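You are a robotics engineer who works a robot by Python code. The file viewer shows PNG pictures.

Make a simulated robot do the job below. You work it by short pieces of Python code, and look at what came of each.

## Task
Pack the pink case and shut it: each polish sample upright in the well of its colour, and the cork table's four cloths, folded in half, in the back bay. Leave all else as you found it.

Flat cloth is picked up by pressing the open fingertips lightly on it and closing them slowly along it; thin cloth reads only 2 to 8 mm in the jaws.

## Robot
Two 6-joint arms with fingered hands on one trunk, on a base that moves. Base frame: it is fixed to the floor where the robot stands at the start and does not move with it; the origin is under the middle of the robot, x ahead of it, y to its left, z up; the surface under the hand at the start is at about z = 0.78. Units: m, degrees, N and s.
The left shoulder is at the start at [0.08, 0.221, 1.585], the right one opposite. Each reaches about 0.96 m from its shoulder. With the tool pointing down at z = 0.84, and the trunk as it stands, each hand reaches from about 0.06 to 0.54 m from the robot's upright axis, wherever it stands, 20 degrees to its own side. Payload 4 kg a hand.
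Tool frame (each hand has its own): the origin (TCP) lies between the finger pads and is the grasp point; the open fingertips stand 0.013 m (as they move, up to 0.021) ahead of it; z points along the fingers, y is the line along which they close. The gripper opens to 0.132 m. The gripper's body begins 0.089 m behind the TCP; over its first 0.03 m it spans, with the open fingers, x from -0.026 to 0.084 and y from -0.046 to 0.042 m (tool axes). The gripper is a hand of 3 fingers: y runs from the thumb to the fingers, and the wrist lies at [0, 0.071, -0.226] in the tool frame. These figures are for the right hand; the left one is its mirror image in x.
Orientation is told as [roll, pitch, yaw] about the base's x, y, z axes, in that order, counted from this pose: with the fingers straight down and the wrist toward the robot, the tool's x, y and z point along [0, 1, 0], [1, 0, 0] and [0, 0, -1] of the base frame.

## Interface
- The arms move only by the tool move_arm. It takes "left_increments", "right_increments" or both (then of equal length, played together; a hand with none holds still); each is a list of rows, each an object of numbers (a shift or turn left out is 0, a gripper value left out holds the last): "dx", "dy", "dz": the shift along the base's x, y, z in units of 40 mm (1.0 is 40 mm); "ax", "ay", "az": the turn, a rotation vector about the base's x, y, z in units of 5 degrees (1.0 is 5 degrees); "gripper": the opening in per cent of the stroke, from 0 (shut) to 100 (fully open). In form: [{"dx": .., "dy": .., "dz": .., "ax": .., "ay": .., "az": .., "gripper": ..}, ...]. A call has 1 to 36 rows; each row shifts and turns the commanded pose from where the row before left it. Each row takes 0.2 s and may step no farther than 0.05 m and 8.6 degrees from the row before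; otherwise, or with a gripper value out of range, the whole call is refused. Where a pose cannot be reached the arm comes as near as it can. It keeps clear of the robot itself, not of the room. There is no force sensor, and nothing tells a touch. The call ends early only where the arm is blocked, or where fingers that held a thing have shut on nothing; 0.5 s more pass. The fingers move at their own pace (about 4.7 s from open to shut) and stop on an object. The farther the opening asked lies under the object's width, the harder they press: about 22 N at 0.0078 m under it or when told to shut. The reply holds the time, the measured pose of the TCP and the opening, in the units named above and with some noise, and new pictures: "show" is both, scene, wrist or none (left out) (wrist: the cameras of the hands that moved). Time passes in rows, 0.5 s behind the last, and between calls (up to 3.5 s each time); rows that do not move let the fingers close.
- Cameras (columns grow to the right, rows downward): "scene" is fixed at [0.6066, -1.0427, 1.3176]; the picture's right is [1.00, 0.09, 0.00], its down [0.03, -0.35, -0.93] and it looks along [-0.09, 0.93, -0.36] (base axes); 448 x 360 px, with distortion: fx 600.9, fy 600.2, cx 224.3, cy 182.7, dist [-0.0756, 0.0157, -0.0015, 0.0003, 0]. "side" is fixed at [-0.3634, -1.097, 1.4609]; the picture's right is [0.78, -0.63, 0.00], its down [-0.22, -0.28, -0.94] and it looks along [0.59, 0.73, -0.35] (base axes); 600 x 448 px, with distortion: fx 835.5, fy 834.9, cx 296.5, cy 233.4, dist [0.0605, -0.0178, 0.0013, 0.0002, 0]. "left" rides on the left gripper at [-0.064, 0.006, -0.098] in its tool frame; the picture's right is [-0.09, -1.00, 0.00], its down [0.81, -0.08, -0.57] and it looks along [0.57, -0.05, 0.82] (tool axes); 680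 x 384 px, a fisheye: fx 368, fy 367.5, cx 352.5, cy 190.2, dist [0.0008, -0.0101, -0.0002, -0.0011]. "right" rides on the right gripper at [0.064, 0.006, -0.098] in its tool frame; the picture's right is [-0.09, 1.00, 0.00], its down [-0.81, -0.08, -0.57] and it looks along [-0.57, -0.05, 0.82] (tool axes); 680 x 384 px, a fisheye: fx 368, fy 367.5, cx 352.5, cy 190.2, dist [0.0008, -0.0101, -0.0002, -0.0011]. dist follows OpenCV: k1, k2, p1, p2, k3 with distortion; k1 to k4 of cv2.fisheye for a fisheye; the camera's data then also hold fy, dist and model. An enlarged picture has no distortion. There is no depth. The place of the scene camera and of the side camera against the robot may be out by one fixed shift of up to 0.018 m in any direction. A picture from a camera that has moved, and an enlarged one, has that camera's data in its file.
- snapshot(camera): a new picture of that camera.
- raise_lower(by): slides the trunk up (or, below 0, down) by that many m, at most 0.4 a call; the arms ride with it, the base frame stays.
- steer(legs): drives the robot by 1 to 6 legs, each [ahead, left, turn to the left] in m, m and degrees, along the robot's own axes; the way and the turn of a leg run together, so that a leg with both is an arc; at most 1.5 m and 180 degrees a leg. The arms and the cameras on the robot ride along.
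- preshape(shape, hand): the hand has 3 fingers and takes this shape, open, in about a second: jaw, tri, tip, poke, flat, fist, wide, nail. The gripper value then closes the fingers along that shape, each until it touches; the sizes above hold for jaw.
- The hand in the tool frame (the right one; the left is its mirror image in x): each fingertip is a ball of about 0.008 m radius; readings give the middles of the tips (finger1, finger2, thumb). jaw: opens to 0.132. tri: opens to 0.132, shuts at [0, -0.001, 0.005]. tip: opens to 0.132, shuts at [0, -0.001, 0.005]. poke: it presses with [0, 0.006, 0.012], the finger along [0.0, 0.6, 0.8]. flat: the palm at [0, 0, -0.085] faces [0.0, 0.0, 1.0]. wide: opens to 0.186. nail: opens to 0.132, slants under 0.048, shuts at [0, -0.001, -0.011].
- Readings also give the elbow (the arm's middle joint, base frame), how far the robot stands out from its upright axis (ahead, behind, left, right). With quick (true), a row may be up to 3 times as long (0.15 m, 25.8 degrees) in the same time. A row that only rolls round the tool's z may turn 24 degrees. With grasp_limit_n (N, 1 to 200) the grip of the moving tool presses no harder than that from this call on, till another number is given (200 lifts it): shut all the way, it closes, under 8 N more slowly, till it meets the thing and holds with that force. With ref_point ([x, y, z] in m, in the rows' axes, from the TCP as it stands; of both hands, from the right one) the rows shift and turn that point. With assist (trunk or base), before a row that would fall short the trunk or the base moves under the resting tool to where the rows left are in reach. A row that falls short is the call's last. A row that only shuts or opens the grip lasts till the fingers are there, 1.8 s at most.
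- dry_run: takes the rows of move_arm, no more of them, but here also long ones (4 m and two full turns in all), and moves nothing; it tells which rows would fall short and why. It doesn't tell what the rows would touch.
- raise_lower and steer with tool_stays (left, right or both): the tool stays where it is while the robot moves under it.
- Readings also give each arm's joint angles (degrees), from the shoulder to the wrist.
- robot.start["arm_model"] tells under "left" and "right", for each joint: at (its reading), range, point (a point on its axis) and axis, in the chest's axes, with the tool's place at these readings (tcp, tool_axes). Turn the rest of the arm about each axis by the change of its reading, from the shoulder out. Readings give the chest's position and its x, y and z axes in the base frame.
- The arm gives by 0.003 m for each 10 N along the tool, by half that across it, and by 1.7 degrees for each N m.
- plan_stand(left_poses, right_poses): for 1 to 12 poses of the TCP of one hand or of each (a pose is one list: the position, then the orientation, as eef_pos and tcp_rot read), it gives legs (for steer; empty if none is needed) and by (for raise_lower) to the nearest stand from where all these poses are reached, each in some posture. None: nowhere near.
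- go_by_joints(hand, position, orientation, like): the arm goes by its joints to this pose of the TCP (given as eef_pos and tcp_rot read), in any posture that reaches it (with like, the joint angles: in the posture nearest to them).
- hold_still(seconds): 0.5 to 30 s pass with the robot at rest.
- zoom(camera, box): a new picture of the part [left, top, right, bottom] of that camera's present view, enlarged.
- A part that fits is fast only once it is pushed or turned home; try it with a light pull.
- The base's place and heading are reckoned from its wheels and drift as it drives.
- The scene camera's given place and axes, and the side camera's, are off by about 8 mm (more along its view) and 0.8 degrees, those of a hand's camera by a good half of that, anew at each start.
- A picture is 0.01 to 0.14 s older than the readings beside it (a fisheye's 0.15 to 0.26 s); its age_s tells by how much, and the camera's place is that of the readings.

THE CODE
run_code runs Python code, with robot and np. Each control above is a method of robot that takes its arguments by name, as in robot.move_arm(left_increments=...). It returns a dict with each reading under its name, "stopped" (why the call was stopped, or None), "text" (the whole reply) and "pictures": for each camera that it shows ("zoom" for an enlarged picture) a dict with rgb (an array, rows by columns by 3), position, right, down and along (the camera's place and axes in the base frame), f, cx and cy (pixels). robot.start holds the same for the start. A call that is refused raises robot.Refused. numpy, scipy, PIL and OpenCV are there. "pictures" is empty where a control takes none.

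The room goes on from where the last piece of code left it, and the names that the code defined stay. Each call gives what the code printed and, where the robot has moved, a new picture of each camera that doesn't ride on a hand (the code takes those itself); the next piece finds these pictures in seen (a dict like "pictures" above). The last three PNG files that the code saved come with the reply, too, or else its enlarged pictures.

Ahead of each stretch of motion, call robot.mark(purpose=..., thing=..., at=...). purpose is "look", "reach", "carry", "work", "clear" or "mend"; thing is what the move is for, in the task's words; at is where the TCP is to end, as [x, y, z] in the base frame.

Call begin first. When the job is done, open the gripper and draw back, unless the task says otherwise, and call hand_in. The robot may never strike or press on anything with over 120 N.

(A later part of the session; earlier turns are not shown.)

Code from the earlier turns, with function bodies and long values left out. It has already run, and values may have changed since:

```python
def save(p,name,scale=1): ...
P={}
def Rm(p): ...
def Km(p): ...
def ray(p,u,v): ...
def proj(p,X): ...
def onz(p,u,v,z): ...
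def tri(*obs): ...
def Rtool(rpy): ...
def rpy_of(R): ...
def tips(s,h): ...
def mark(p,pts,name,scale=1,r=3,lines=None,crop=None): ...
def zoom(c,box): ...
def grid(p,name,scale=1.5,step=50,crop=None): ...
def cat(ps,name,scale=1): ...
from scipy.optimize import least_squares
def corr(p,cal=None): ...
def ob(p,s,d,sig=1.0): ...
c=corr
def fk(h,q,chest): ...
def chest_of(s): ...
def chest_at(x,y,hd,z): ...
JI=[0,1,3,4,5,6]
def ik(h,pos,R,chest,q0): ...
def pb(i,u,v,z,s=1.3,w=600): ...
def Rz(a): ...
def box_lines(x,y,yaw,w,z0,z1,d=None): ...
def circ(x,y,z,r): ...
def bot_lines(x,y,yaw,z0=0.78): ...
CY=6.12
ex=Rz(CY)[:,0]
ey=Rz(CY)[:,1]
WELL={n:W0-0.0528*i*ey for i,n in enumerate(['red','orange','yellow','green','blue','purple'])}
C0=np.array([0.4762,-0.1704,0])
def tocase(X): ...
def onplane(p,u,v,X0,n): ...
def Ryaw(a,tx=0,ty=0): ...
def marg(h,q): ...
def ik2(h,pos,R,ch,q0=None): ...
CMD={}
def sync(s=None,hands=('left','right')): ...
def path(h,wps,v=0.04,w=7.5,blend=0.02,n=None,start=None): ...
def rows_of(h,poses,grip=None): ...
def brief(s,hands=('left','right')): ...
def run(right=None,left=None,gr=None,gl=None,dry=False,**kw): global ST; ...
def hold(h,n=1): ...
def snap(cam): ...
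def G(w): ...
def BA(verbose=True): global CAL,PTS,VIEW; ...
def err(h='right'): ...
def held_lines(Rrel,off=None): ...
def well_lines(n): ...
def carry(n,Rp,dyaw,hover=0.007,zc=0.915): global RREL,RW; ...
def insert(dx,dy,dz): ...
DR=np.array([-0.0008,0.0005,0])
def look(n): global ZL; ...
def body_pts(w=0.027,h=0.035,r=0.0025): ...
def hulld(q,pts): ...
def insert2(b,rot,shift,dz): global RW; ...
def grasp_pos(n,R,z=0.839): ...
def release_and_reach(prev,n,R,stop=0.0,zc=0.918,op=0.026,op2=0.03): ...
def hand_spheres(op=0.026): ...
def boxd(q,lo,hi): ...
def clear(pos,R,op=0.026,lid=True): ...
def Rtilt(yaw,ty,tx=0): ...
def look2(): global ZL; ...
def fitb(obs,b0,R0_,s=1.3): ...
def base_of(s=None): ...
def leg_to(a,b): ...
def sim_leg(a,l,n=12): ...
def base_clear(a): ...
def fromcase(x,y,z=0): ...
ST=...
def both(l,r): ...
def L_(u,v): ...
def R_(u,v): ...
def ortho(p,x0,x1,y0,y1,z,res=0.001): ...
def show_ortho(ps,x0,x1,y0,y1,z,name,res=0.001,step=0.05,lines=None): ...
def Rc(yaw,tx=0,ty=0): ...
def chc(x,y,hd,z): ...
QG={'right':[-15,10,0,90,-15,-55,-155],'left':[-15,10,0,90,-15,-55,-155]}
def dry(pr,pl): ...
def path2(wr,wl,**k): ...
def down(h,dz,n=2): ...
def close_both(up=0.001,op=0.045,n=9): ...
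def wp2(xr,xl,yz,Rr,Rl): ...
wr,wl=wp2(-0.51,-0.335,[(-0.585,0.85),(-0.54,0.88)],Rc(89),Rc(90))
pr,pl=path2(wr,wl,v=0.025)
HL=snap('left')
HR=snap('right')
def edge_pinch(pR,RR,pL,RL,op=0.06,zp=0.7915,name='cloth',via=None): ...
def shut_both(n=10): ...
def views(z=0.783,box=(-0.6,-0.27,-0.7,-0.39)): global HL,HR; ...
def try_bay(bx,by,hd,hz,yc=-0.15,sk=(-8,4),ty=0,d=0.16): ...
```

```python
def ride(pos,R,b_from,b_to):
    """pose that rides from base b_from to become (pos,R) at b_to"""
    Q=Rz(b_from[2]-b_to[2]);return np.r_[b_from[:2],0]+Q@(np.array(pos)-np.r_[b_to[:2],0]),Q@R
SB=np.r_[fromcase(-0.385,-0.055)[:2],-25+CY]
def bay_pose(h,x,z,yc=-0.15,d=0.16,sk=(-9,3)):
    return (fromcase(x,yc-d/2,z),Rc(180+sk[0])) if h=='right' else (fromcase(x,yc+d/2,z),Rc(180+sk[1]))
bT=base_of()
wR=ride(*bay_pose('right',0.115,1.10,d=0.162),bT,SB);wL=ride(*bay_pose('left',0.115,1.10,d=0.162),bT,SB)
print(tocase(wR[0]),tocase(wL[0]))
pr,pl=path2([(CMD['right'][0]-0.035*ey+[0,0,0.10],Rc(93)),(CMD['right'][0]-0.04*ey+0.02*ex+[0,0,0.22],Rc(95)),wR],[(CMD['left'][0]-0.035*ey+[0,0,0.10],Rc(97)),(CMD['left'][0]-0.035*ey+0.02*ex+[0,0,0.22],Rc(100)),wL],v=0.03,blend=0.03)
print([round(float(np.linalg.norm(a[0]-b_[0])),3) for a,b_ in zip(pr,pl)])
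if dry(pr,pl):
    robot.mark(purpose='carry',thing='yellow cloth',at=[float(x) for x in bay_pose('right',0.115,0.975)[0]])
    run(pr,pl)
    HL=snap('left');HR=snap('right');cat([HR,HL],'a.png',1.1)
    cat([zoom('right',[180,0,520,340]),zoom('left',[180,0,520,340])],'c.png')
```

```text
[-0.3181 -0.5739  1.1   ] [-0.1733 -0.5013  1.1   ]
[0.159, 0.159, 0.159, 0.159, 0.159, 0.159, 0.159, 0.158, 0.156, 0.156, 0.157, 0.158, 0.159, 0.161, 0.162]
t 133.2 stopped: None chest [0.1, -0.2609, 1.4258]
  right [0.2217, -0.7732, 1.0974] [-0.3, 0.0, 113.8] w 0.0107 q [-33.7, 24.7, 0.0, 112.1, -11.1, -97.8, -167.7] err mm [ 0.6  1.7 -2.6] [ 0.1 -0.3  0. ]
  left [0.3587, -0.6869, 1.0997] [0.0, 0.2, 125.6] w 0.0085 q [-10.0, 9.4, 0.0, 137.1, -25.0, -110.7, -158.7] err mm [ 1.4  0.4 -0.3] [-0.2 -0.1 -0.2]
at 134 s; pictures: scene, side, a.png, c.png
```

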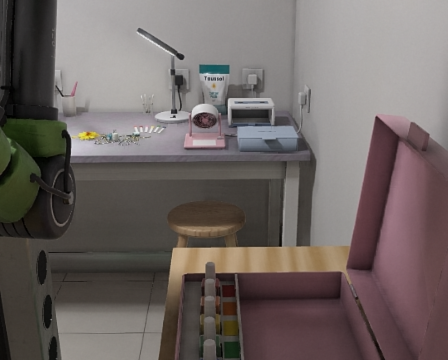

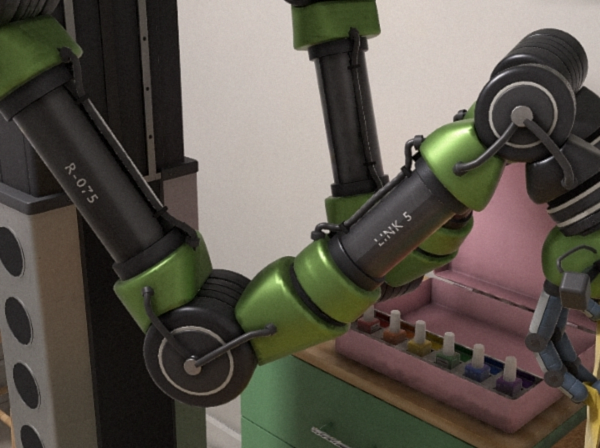

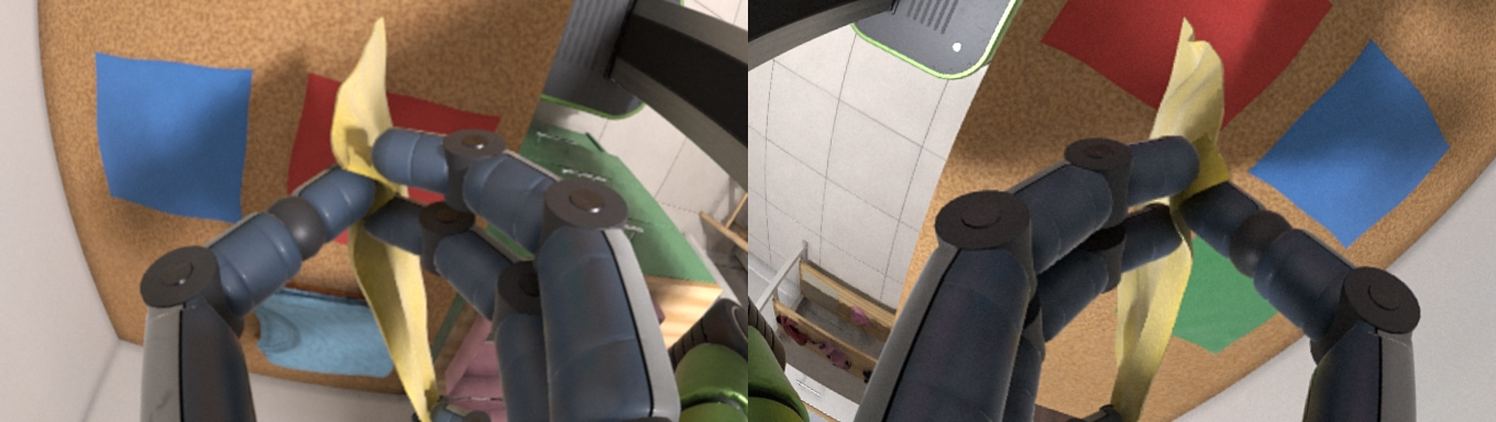

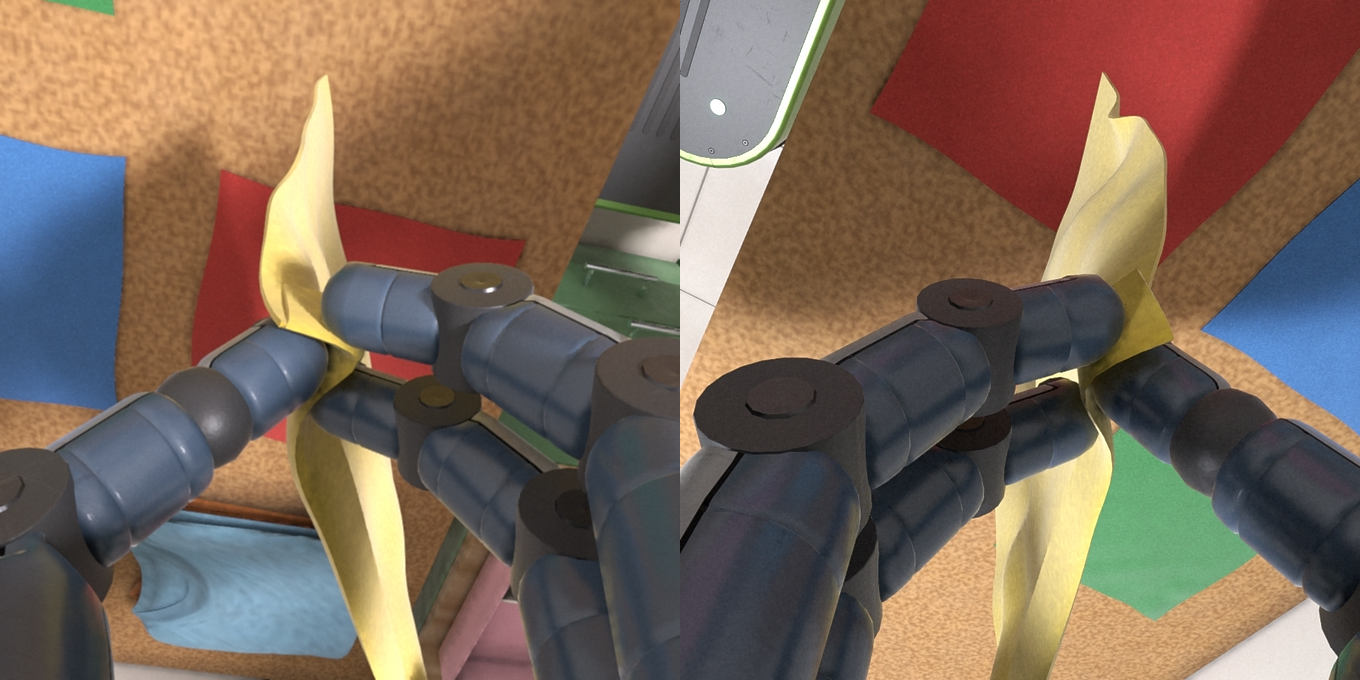

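```python
l=leg_to(base_of(),SB);print(l,min(base_clear(q)[0] for q in sim_leg(base_of(),l)),min(base_clear(q)[1] for q in sim_leg(base_of(),l)))
ST=robot.steer(legs=[l]);sync();brief(ST);print(base_of(),SB,tocase(ST['right_eef_pos']),tocase(ST['left_eef_pos']))
def case_lines():
    f=fromcase;L=[[f(0,0,.835),f(.265,0,.835),f(.265,-.339,.835),f(0,-.339,.835),f(0,0,.835)],[f(.0847,-.005,.835),f(.0847,-.334,.835)]]
    return L
HL=snap('left');HR=snap('right')
mark(c(HR),[WELL[n]+[0,0,0.0522] for n in WELL],'a.png',1.5,lines=case_lines());mark(c(HL),[WELL[n]+[0,0,0.0522] for n in WELL],'b.png',1.5,lines=case_lines())
Zs=zoom('scene',[130,100,448,360]);save(Zs,'c.png',2)
```

```text
[0.0037578752102704798, -0.004102494617180405, 63.367477784184814] 0.012 0.023
t 137.7 stopped: None chest [0.1012, -0.2623, 1.4258]
  left [0.5978, -0.2177, 1.0997] [0.1, 0.2, -170.5] w 0.0085 q [-10.0, 9.4, 0.0, 137.1, -25.0, -110.7, -158.7] err mm [0. 0. 0.] [0. 0. 0.]
  right [0.6149, -0.379, 1.0975] [0.0, 0.1, 177.8] w 0.0107 q [-33.8, 24.7, 0.0, 112.1, -11.4, -97.7, -167.9] err mm [0. 0. 0.] [0. 0. 0.]
[  0.1012  -0.2623 -18.3244] [  0.0993  -0.2661 -18.88  ] [ 0.1157 -0.2222  1.0975] [ 0.1159 -0.06    1.0997]
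at 139 s; pictures: scene, side, a.png, b.png, c.png
```

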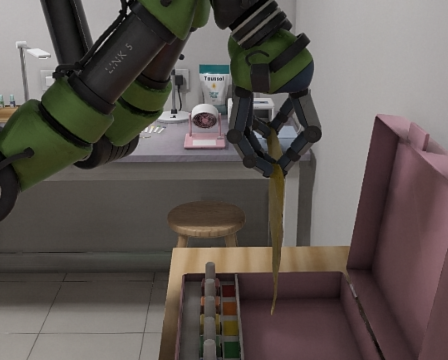

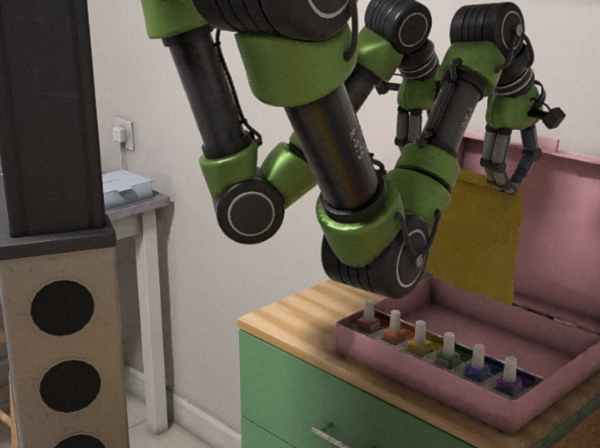

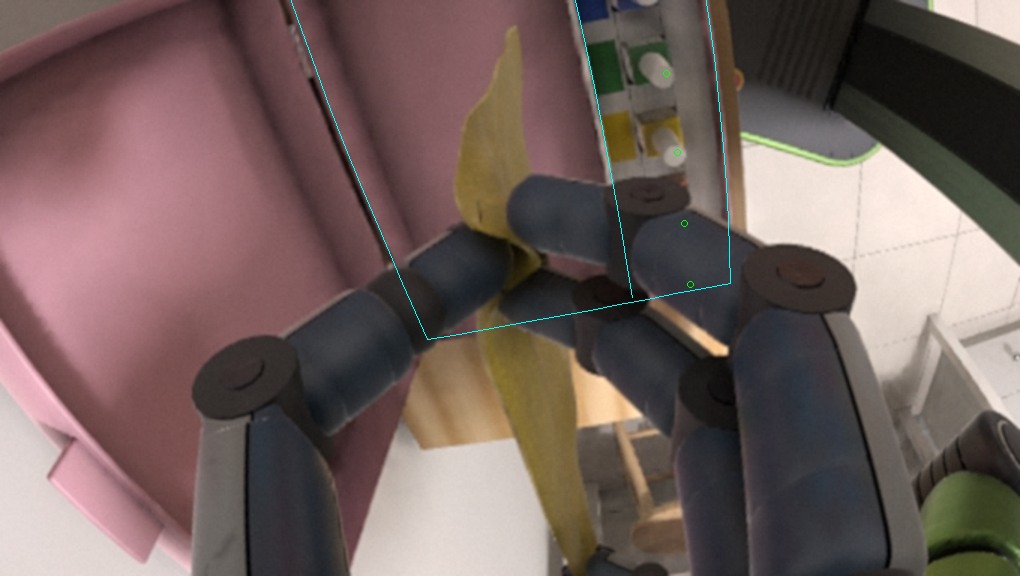

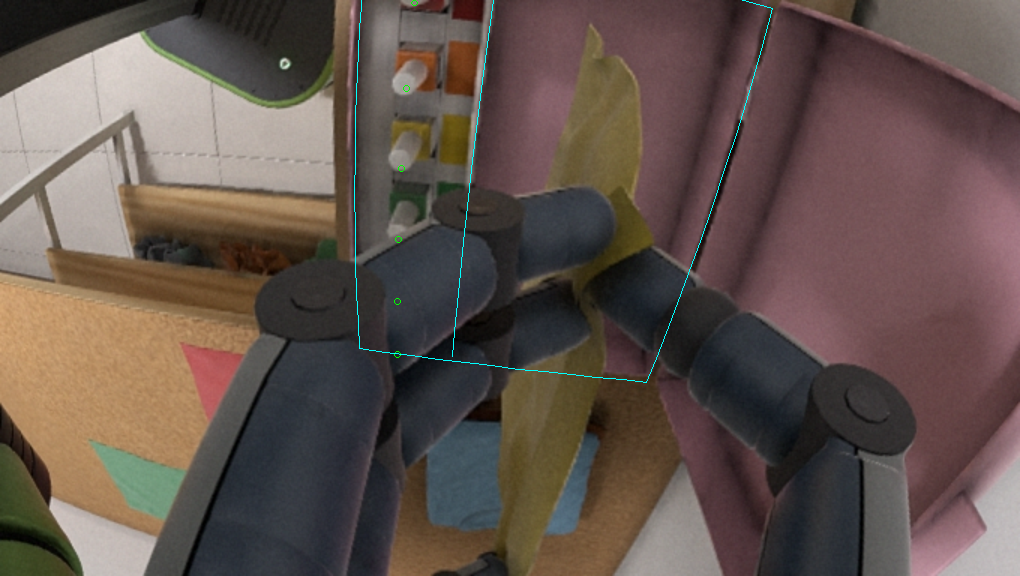

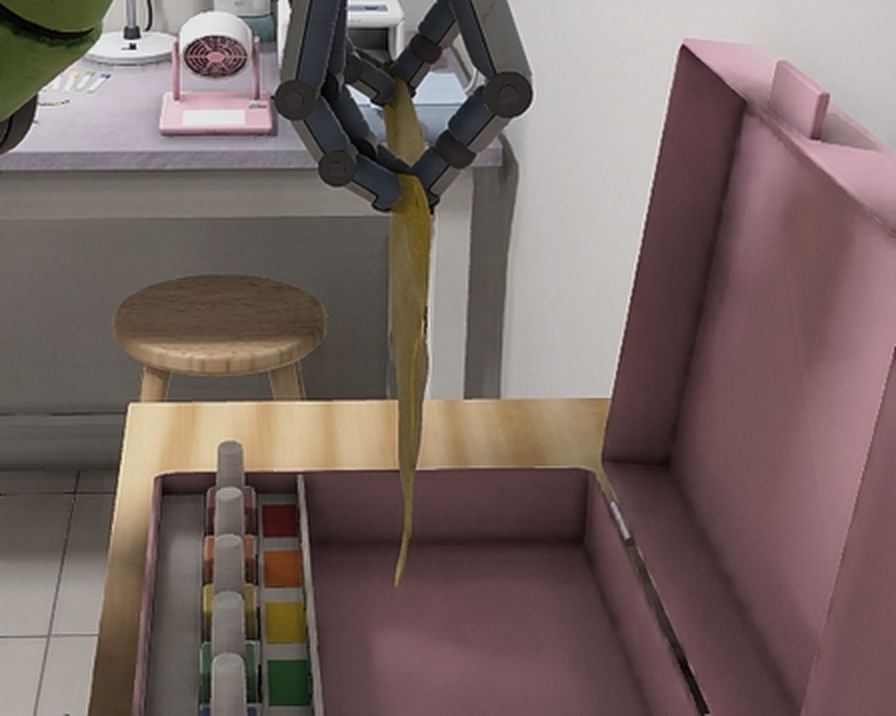

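```python
DRIFT=np.zeros(3);PIV=np.array([0.55,-0.33,0])
def told(X,D=None): D=DRIFT if D is None else D;return Rz(D[2])@(np.array(X,float)-PIV)+PIV+[D[0],D[1],0]
def true(X,D=None): D=DRIFT if D is None else D;return Rz(-D[2])@(np.array(X,float)-PIV-[D[0],D[1],0])+PIV
def c(p,D=None):
    q=corr(p);D=DRIFT if D is None else D
    if p['cam'] in('left','right'):
        q=dict(q);q['position']=true(q['position'],D)
        for k in('right','down','along'): q[k]=Rz(-D[2])@q[k]
    return q
CAPS={n:WELL[n]-DR+[-0.0005,-0.0005,0.0522] for n in WELL}
def fit_drift(obs):
    global DRIFT
    def res(D): return np.r_[np.concatenate([proj(c(p,D),X)[0]-[(u+.5)/s-.5,(v+.5)/s-.5] for p,s,X,u,v in obs]),D[2]/0.7]
    o=least_squares(res,DRIFT,x_scale=[.001,.001,.1]);DRIFT=o.x;print('drift',DRIFT,'rms px',np.sqrt(np.mean(o.fun**2)).round(2))
fit_drift([(HR,1.5,CAPS['green'],661,73),(HR,1.5,CAPS['yellow'],674,155),(HL,1.5,CAPS['orange'],403,83),(HL,1.5,CAPS['yellow'],399,158),(HL,1.5,CAPS['green'],396,228)])
def where(): print({h:tocase(true(ST[h+'_eef_pos'])) for h in('right','left')})
where()
print('right low corner',[tocase(x) if i==0 else x for i,x in enumerate(tri((c(HR),514/1.5,26/1.5),(c(Zs),398/2,587/2),(c(seen['side']|{'cam':'side'}) if False else c(P['side']),512,304)))])
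print('left low corner',tocase(onz(c(HL),591/1.5,23/1.5,0.90)),tocase(onz(c(HL),591/1.5,23/1.5,0.91)))
print('floor',tocase(onplane(c(Zs),450/2,545/2,C0-0.004*ey,ey)),tocase(onplane(c(Zs),585/2,543/2,C0-0.004*ey,ey)))
mark(c(HR),list(CAPS.values()),'a.png',1.0,lines=case_lines());mark(c(HL),list(CAPS.values()),'b.png',1.0,lines=case_lines())
```

```text
drift [-0.0009  0.0049  0.8213] rms px 2.57
{'right': array([ 0.1151, -0.228 ,  1.0975]), 'left': array([ 0.1177, -0.0658,  1.0997])}
right low corner [array([ 0.1198, -0.2523,  0.9143]), [0.0006, 0.0008, 0.0007]]
left low corner [ 0.142  -0.0389  0.9   ] [ 0.1408 -0.0377  0.91  ]
floor [ 0.1788 -0.004   0.7838] [ 0.2636 -0.004   0.7836]
at 139 s; pictures: a.png, b.png
```

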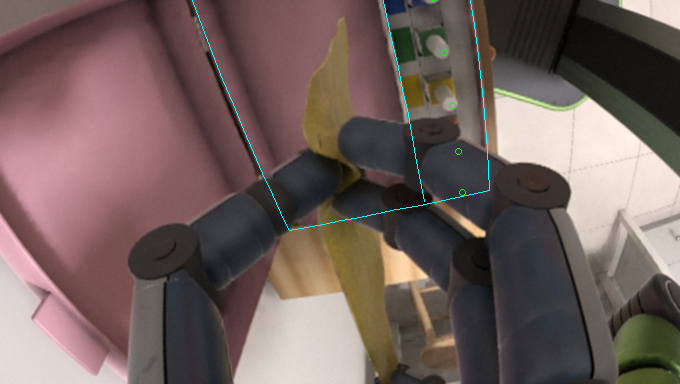

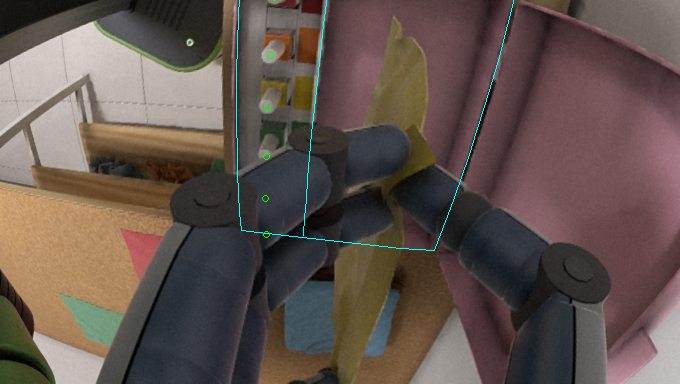

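```python
def tR_(R): return Rz(DRIFT[2])@R
def bay_wps(xz,yc=-0.16,d=0.162,sk=(-11,3)):
    wr=[];wl=[]
    for x,z,dl in xz:
        wr.append((told(fromcase(x,yc-d/2,z)),tR_(Rc(180+sk[0]))));wl.append((told(fromcase(x+dl,yc+d/2,z)),tR_(Rc(180+sk[1]))))
    return wr,wl
def prof(name='c.png'):
    global Zs
    Zs=zoom('scene',[200,210,388,360]);save(Zs,name,2)
wr,wl=bay_wps([(0.102,0.985,-0.010),(0.122,0.958,-0.010),(0.215,0.875,-0.006)],yc=-0.155)
pr,pl=path2(wr,wl,v=0.022,blend=0.012)
if dry(pr,pl):
    robot.mark(purpose='work',thing='yellow cloth',at=[float(x) for x in wr[-1][0]])
    run(pr,pl);where()
    views(0.785,(0.03,0.33,-0.34,0.01));prof()
```

```text
t 142.8 stopped: None chest [0.1013, -0.2629, 1.4258]
  right [0.7138, -0.3759, 0.8755] [-0.1, 0.1, 176.0] w 0.0107 q [-31.7, 27.5, 0.0, 67.5, -13.2, -56.7, -159.3] err mm [-1.2 -1.   0.5] [ 0.1 -0.1  0.1]
  left [0.688, -0.2156, 0.8748] [-0.1, 0.1, -170.2] w 0.0081 q [-3.5, 3.4, 0.0, 100.9, -21.3, -69.9, -147.2] err mm [-1.5 -0.8 -0.2] [ 0.1 -0.1 -0.1]
{'right': array([ 0.2137, -0.2369,  0.8755]), 'left': array([ 0.2074, -0.0746,  0.8748])}
at 143 s; pictures: scene, side, a.png, b.png, c.png
```

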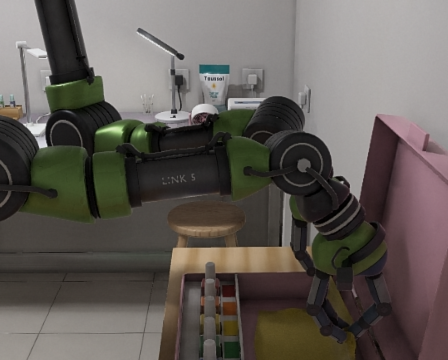

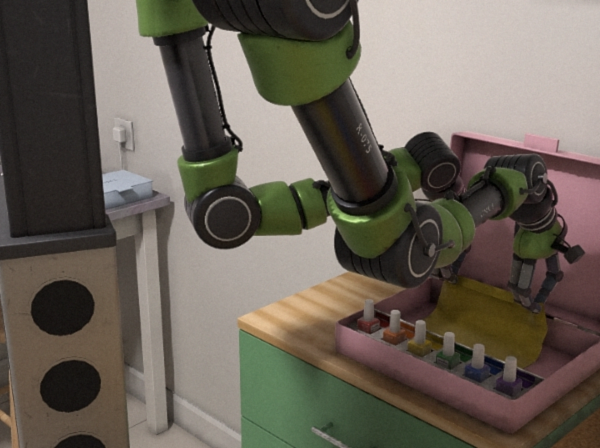

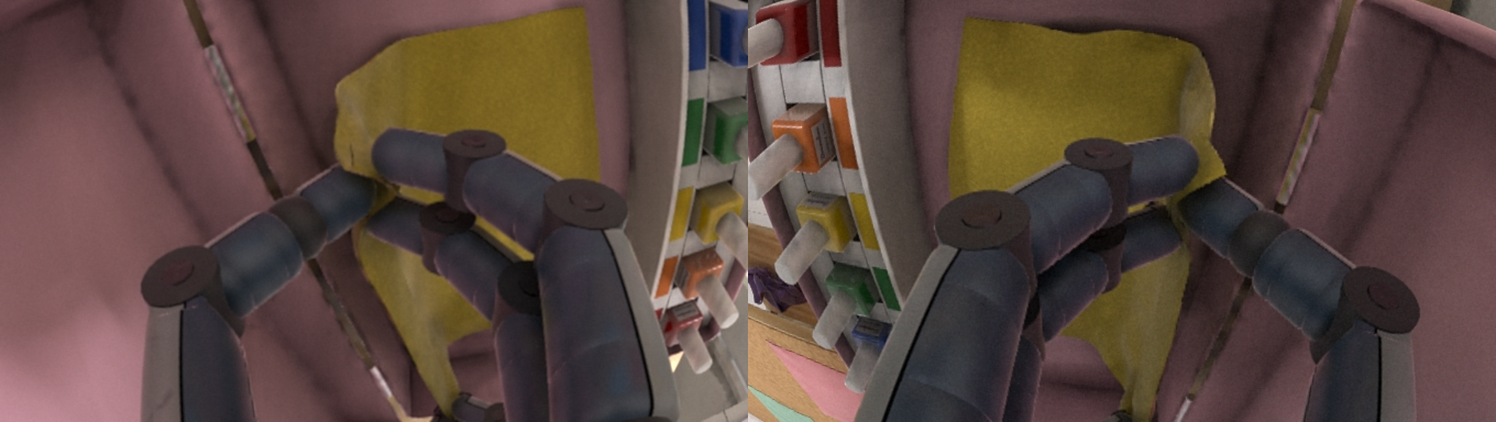

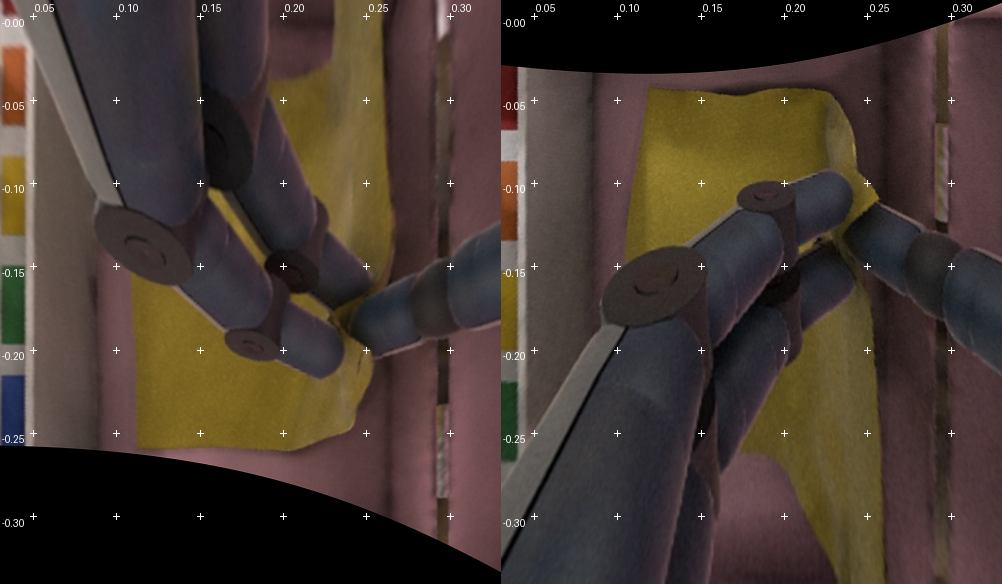

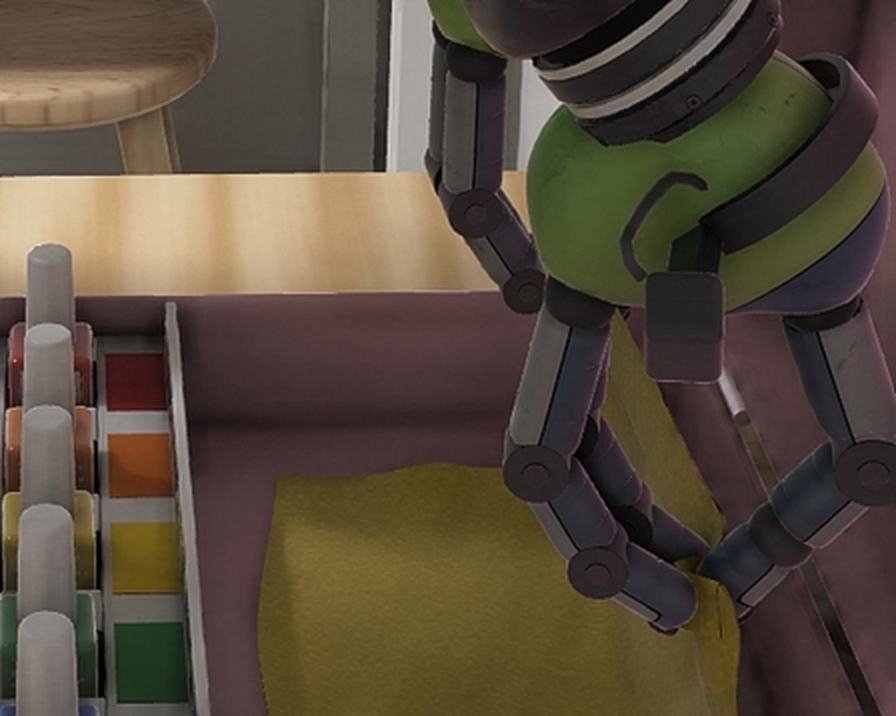

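```python
wr,wl=bay_wps([(0.19,0.862,0.0),(0.162,0.838,0.003),(0.146,0.815,0.004)],yc=-0.153)
pr,pl=path2(wr,wl,v=0.018,blend=0.012)
if dry(pr,pl):
    robot.mark(purpose='work',thing='yellow cloth',at=[float(x) for x in wr[-1][0]])
    run(pr,pl);where()
    views(0.79,(0.03,0.33,-0.34,0.01));prof()
```

```text
t 144.6 stopped: None chest [0.1006, -0.2629, 1.4258]
  right [0.6461, -0.3821, 0.8152] [-0.1, 0.1, 176.0] w 0.0107 q [-32.8, 16.3, 0.0, 74.2, -14.8, -52.6, -156.6] err mm [-0.2 -0.9  0.2] [ 0.1 -0.1  0.1]
  left [0.6287, -0.2208, 0.8152] [-0.2, 0.2, -170.2] w 0.0081 q [-8.0, -5.0, 0.0, 100.1, -25.4, -63.2, -138.8] err mm [-2.  -0.8  0.2] [ 0.2 -0.2 -0.1]
{'right': array([ 0.1457, -0.2348,  0.8152]), 'left': array([ 0.148 , -0.0726,  0.8152])}
at 145 s; pictures: scene, side, a.png, b.png, c.png
```

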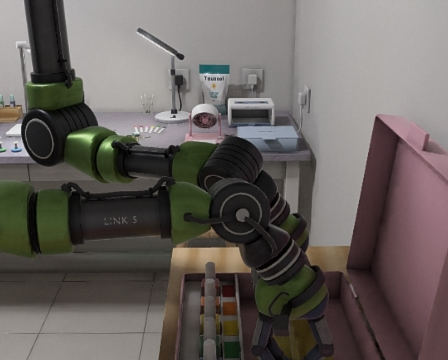

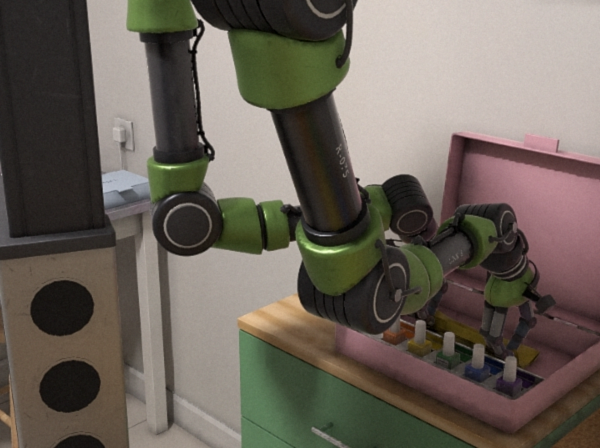

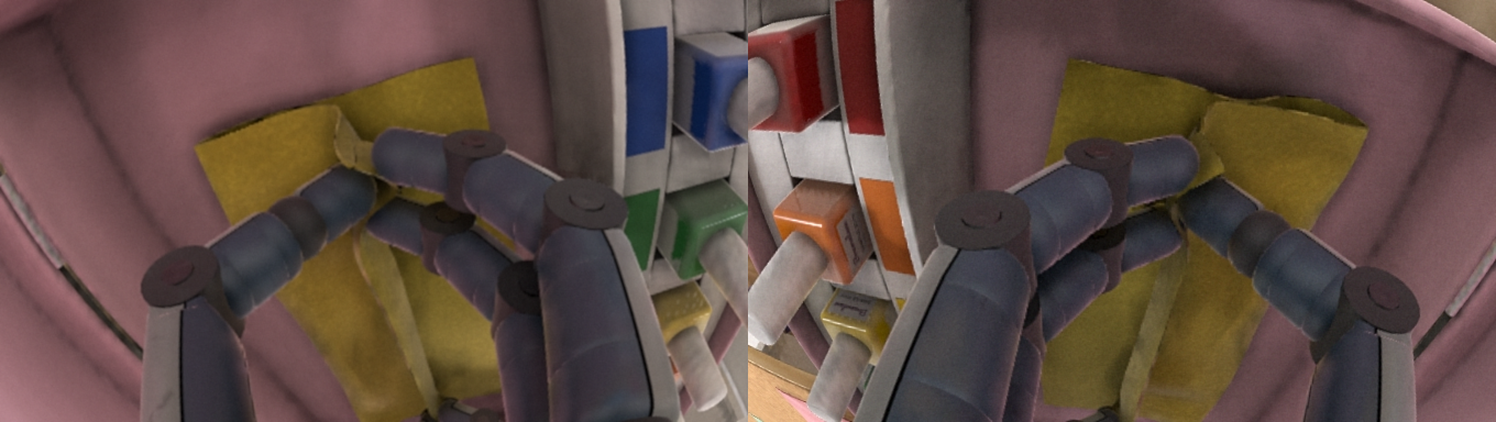

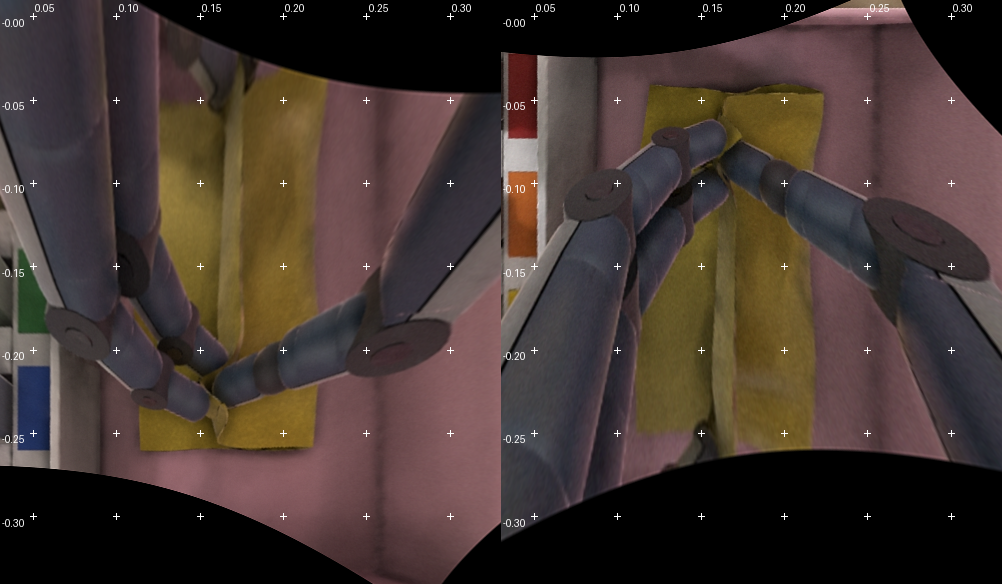

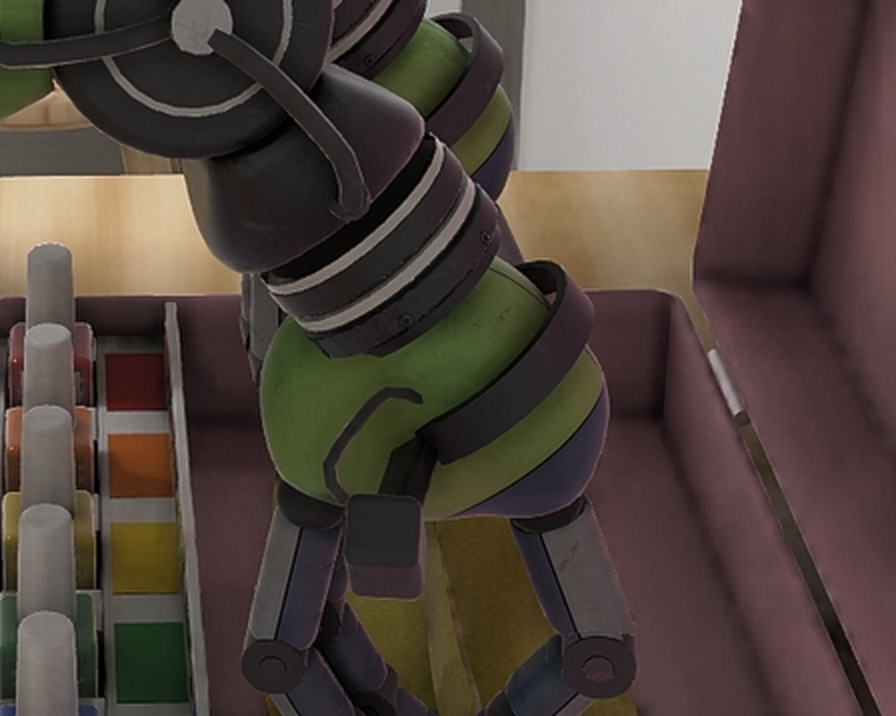

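```python
robot.mark(purpose='clear',thing='yellow cloth',at=[float(x) for x in bay_wps([(0.13,0.93,0)])[0][0][0]])
wr,wl=bay_wps([(0.146,0.820,0.002)],yc=-0.153)
pr,pl=path2(wr,wl,n=None,v=0.002)
run(pr,pl,gr={0:G(0.028)},gl={0:G(0.028)})
HL=snap('left');HR=snap('right');cat([HR,HL],'a.png',1.1)
```

```text
Traceback (most recent call last):
  File "code74", line 4, in <module>
    pr,pl=path2(wr,wl,n=None,v=0.002)
          ~~~~~^^^^^^^^^^^^^^^^^^^^^^
  File "code57", line 10, in path2
    return path('right',wr,n=n,**k),path('left',wl,n=n,**k)
           ~~~~^^^^^^^^^^^^^^^^^^^^
TypeError: path() got multiple values for keyword argument 'n'
at 145 s; pictures: none, as the robot has not moved
```

```python
pr,pl=path2(wr,wl,v=0.002)
run(pr,pl,gr={0:G(0.028)},gl={0:G(0.028)})
HL=snap('left');HR=snap('right');cat([HR,HL],'a.png',1.1)
```

```text
t 146.3 stopped: None chest [0.1006, -0.2629, 1.4258]
  right [0.6455, -0.3823, 0.8196] [-0.1, 0.1, 176.0] w 0.0289 q [-32.8, 16.1, 0.0, 75.2, -14.6, -53.4, -156.9] err mm [-0.8 -1.1 -0.4] [ 0.1 -0.1  0.1]
  left [0.6274, -0.2207, 0.82] [-0.1, 0.2, -170.2] w 0.0281 q [-8.0, -5.1, 0.0, 101.1, -25.3, -63.9, -139.1] err mm [-1.3 -0.5  0. ] [ 0.1 -0.2 -0.1]
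at 146 s; pictures: scene, side, a.png
```

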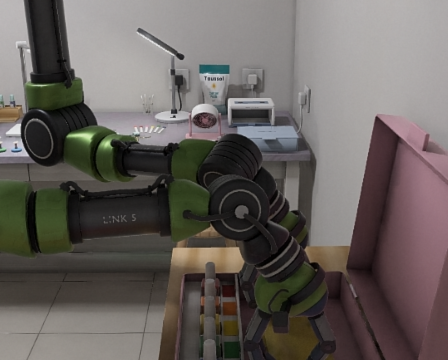

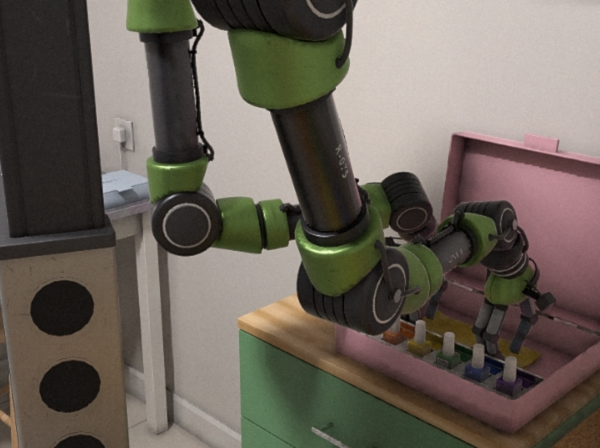

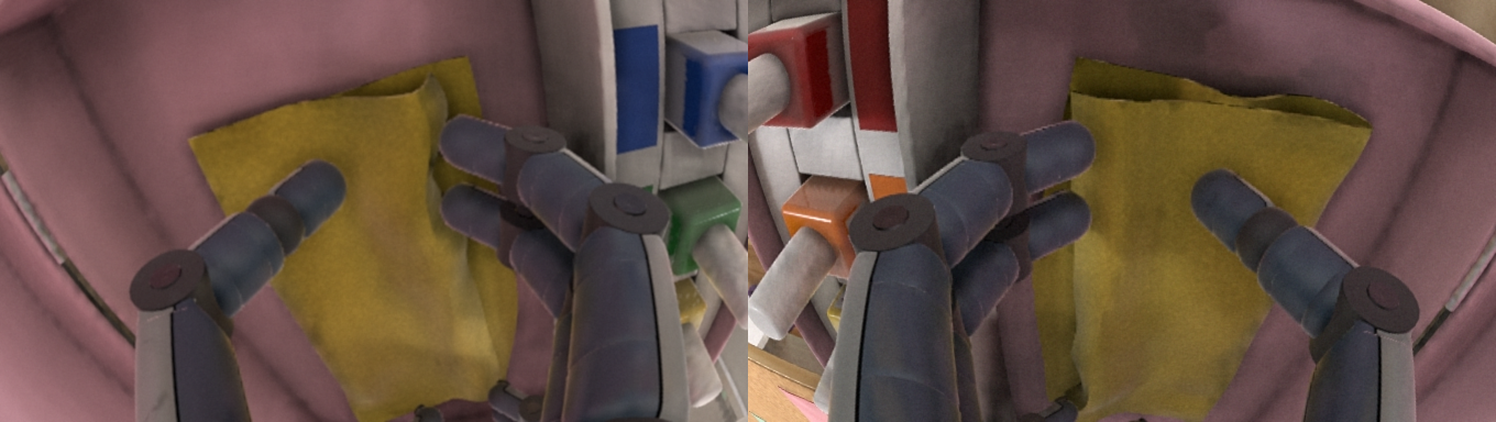

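```python
wr,wl=bay_wps([(0.146,0.87,0.0),(0.13,0.96,0.0)],yc=-0.165,d=0.17,sk=(-14,-4))
pr,pl=path2(wr,wl,v=0.03)
if dry(pr,pl):
    run(pr,pl,gr={3:G(0.06)},gl={3:G(0.06)})
    views(0.79,(0.03,0.33,-0.34,0.01));prof()
```

```text
t 148.0 stopped: None chest [0.1006, -0.263, 1.4258]
  right [0.6315, -0.4005, 0.9604] [-0.1, 0.2, 173.1] w 0.0596 q [-31.4, 16.1, 0.0, 99.0, -13.0, -76.9, -161.4] err mm [-0.8 -1.4  0.4] [ 0.1 -0.2  0.2]
  left [0.6101, -0.2311, 0.9606] [-0.1, 0.1, -177.1] w 0.0592 q [-9.7, -3.2, 0.0, 123.1, -19.6, -84.3, -153.4] err mm [-1.7 -0.8  0.6] [ 0.1 -0.1 -0. ]
at 148 s; pictures: scene, side, a.png, b.png, c.png
```

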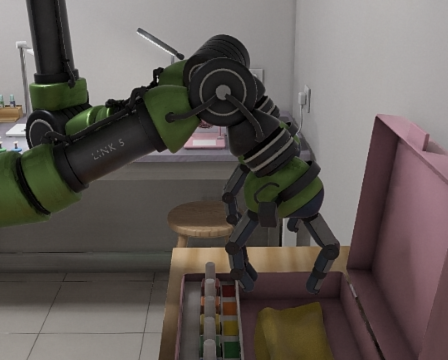

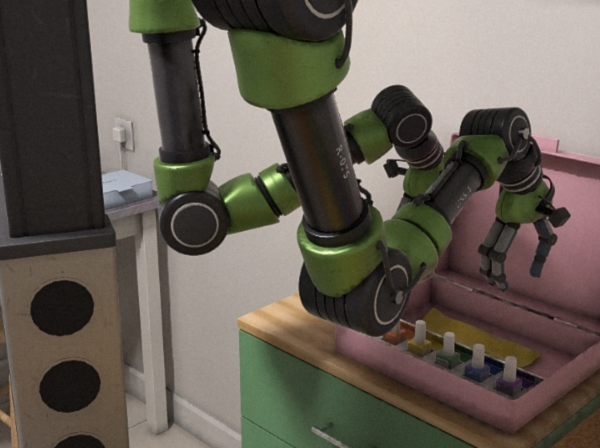

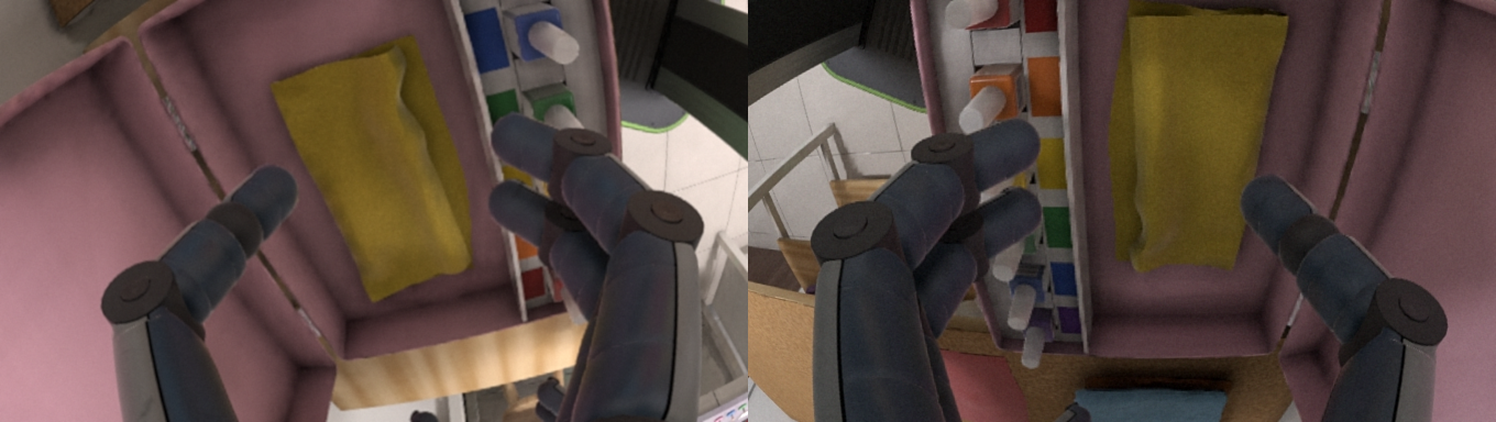

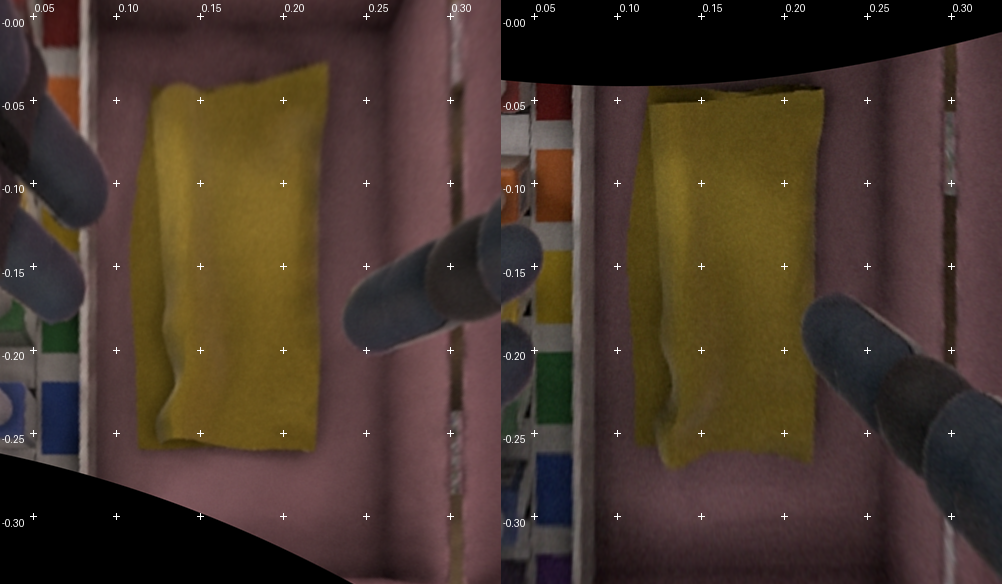

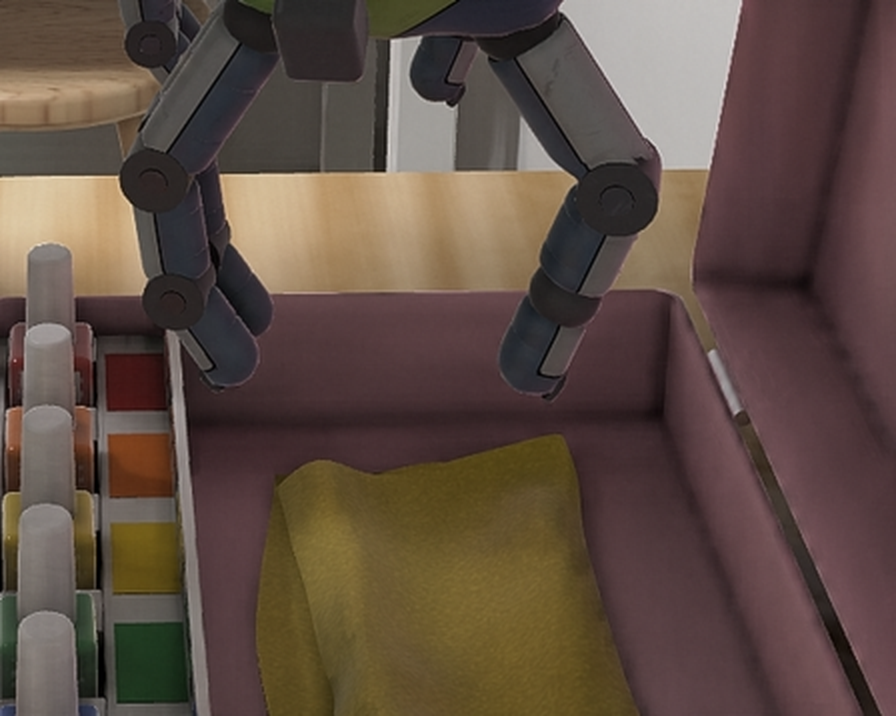

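```python
Z_=zoom('right',[290,10,440,160]);Z2_=zoom('left',[310,140,460,290]);cat([Z_,Z2_],'a.png')
Zq=zoom('side',[410,295,560,400]);save(Zq,'b.png',1.5)
```

```text
at 148 s; pictures: a.png, b.png
```

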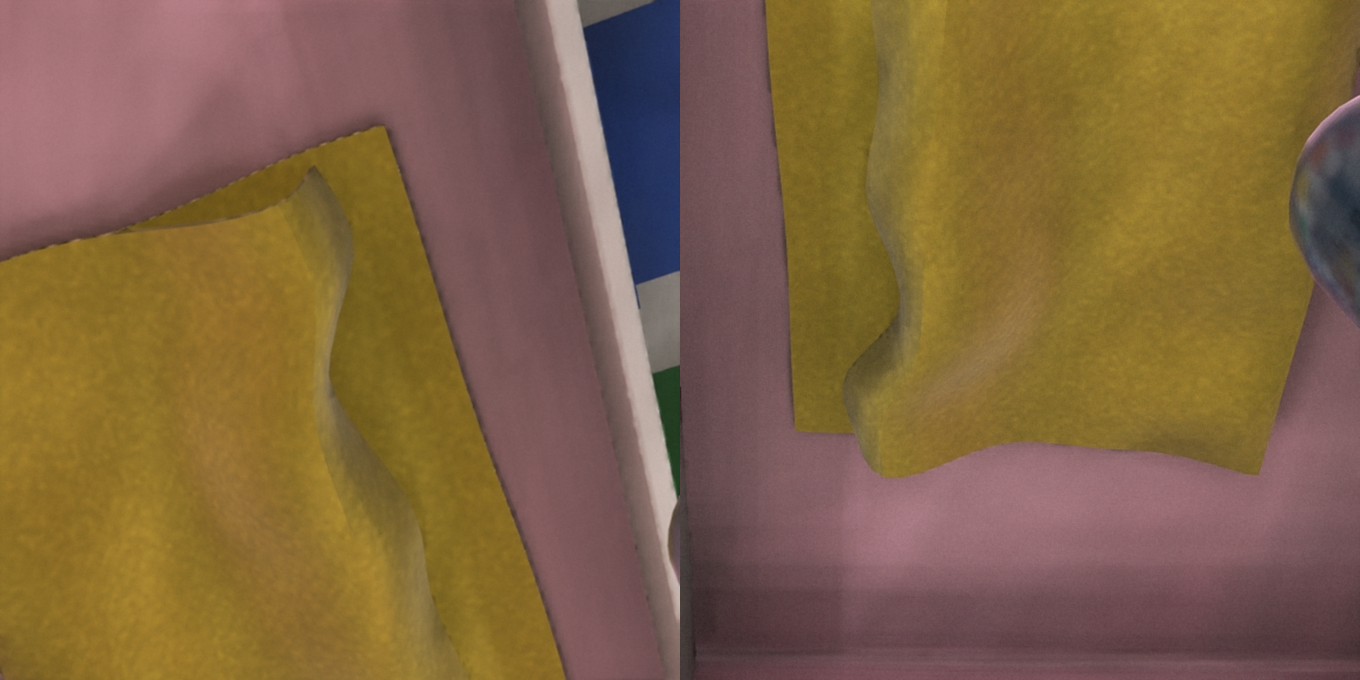

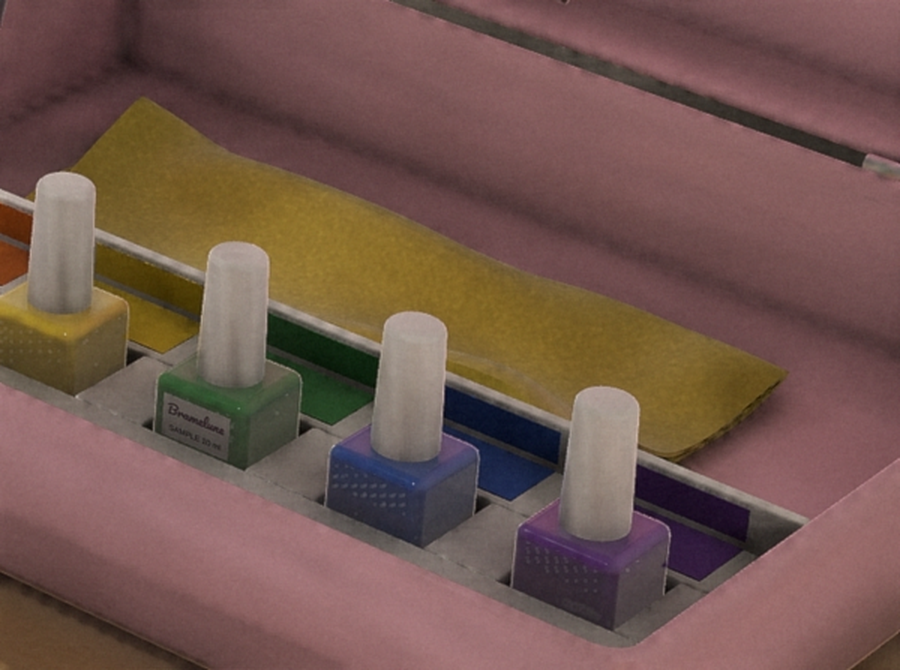

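```python
def base_true(): b_=base_of();return np.r_[true([b_[0],b_[1],0])[:2],b_[2]-DRIFT[2]]
def steer_to(x,y,hd):
    global ST
    tgt=np.r_[fromcase(x,y)[:2],hd+CY];a_=base_true();l=leg_to(a_,tgt);cl=np.array([base_clear(q) for q in sim_leg(a_,l)]).min(0);print('leg',np.round(l,3),'clear',cl)
    if cl.min()<0.005: print('too close');return
    ST=robot.steer(legs=[l]);sync();brief(ST);b_=base_true();print('base',tocase([b_[0],b_[1],0])[:2],b_[2]-CY);where()
print(tocase([*base_true()[:2],0]))
robot.mark(purpose='reach',thing='green cloth',at=[float(x) for x in fromcase(-0.51,-0.724,0.792)])
steer_to(-0.386,-0.048,-91)
views(0.781,(-0.6,0.03,-0.98,-0.39))
show_ortho([HR,HL],-0.6,0.03,-0.98,-0.39,0.781,'b.png',res=0.001)
```

```text
[-0.3814 -0.0507  0.    ]
leg [ -0.005  -0.003 -65.674] clear [0.009 0.025]
t 151.3 stopped: None chest [0.0941, -0.2636, 1.4258]
  left [0.3439, -0.7087, 0.9602] [-0.1, 0.1, 118.7] w 0.0592 q [-9.7, -3.2, 0.0, 123.0, -19.6, -84.3, -153.4] err mm [0. 0. 0.] [0. 0. 0.]
  right [0.2008, -0.8017, 0.9599] [-0.1, 0.1, 108.8] w 0.0596 q [-31.4, 16.2, 0.0, 98.8, -13.0, -76.9, -161.4] err mm [0. 0. 0.] [0. 0. 0.]
base [-0.3879 -0.0505] -89.59881075246919
{'right': array([-0.347 , -0.5975,  0.9599]), 'left': array([-0.1937, -0.5225,  0.9602])}
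at 151 s; pictures: scene, side, a.png, b.png
```

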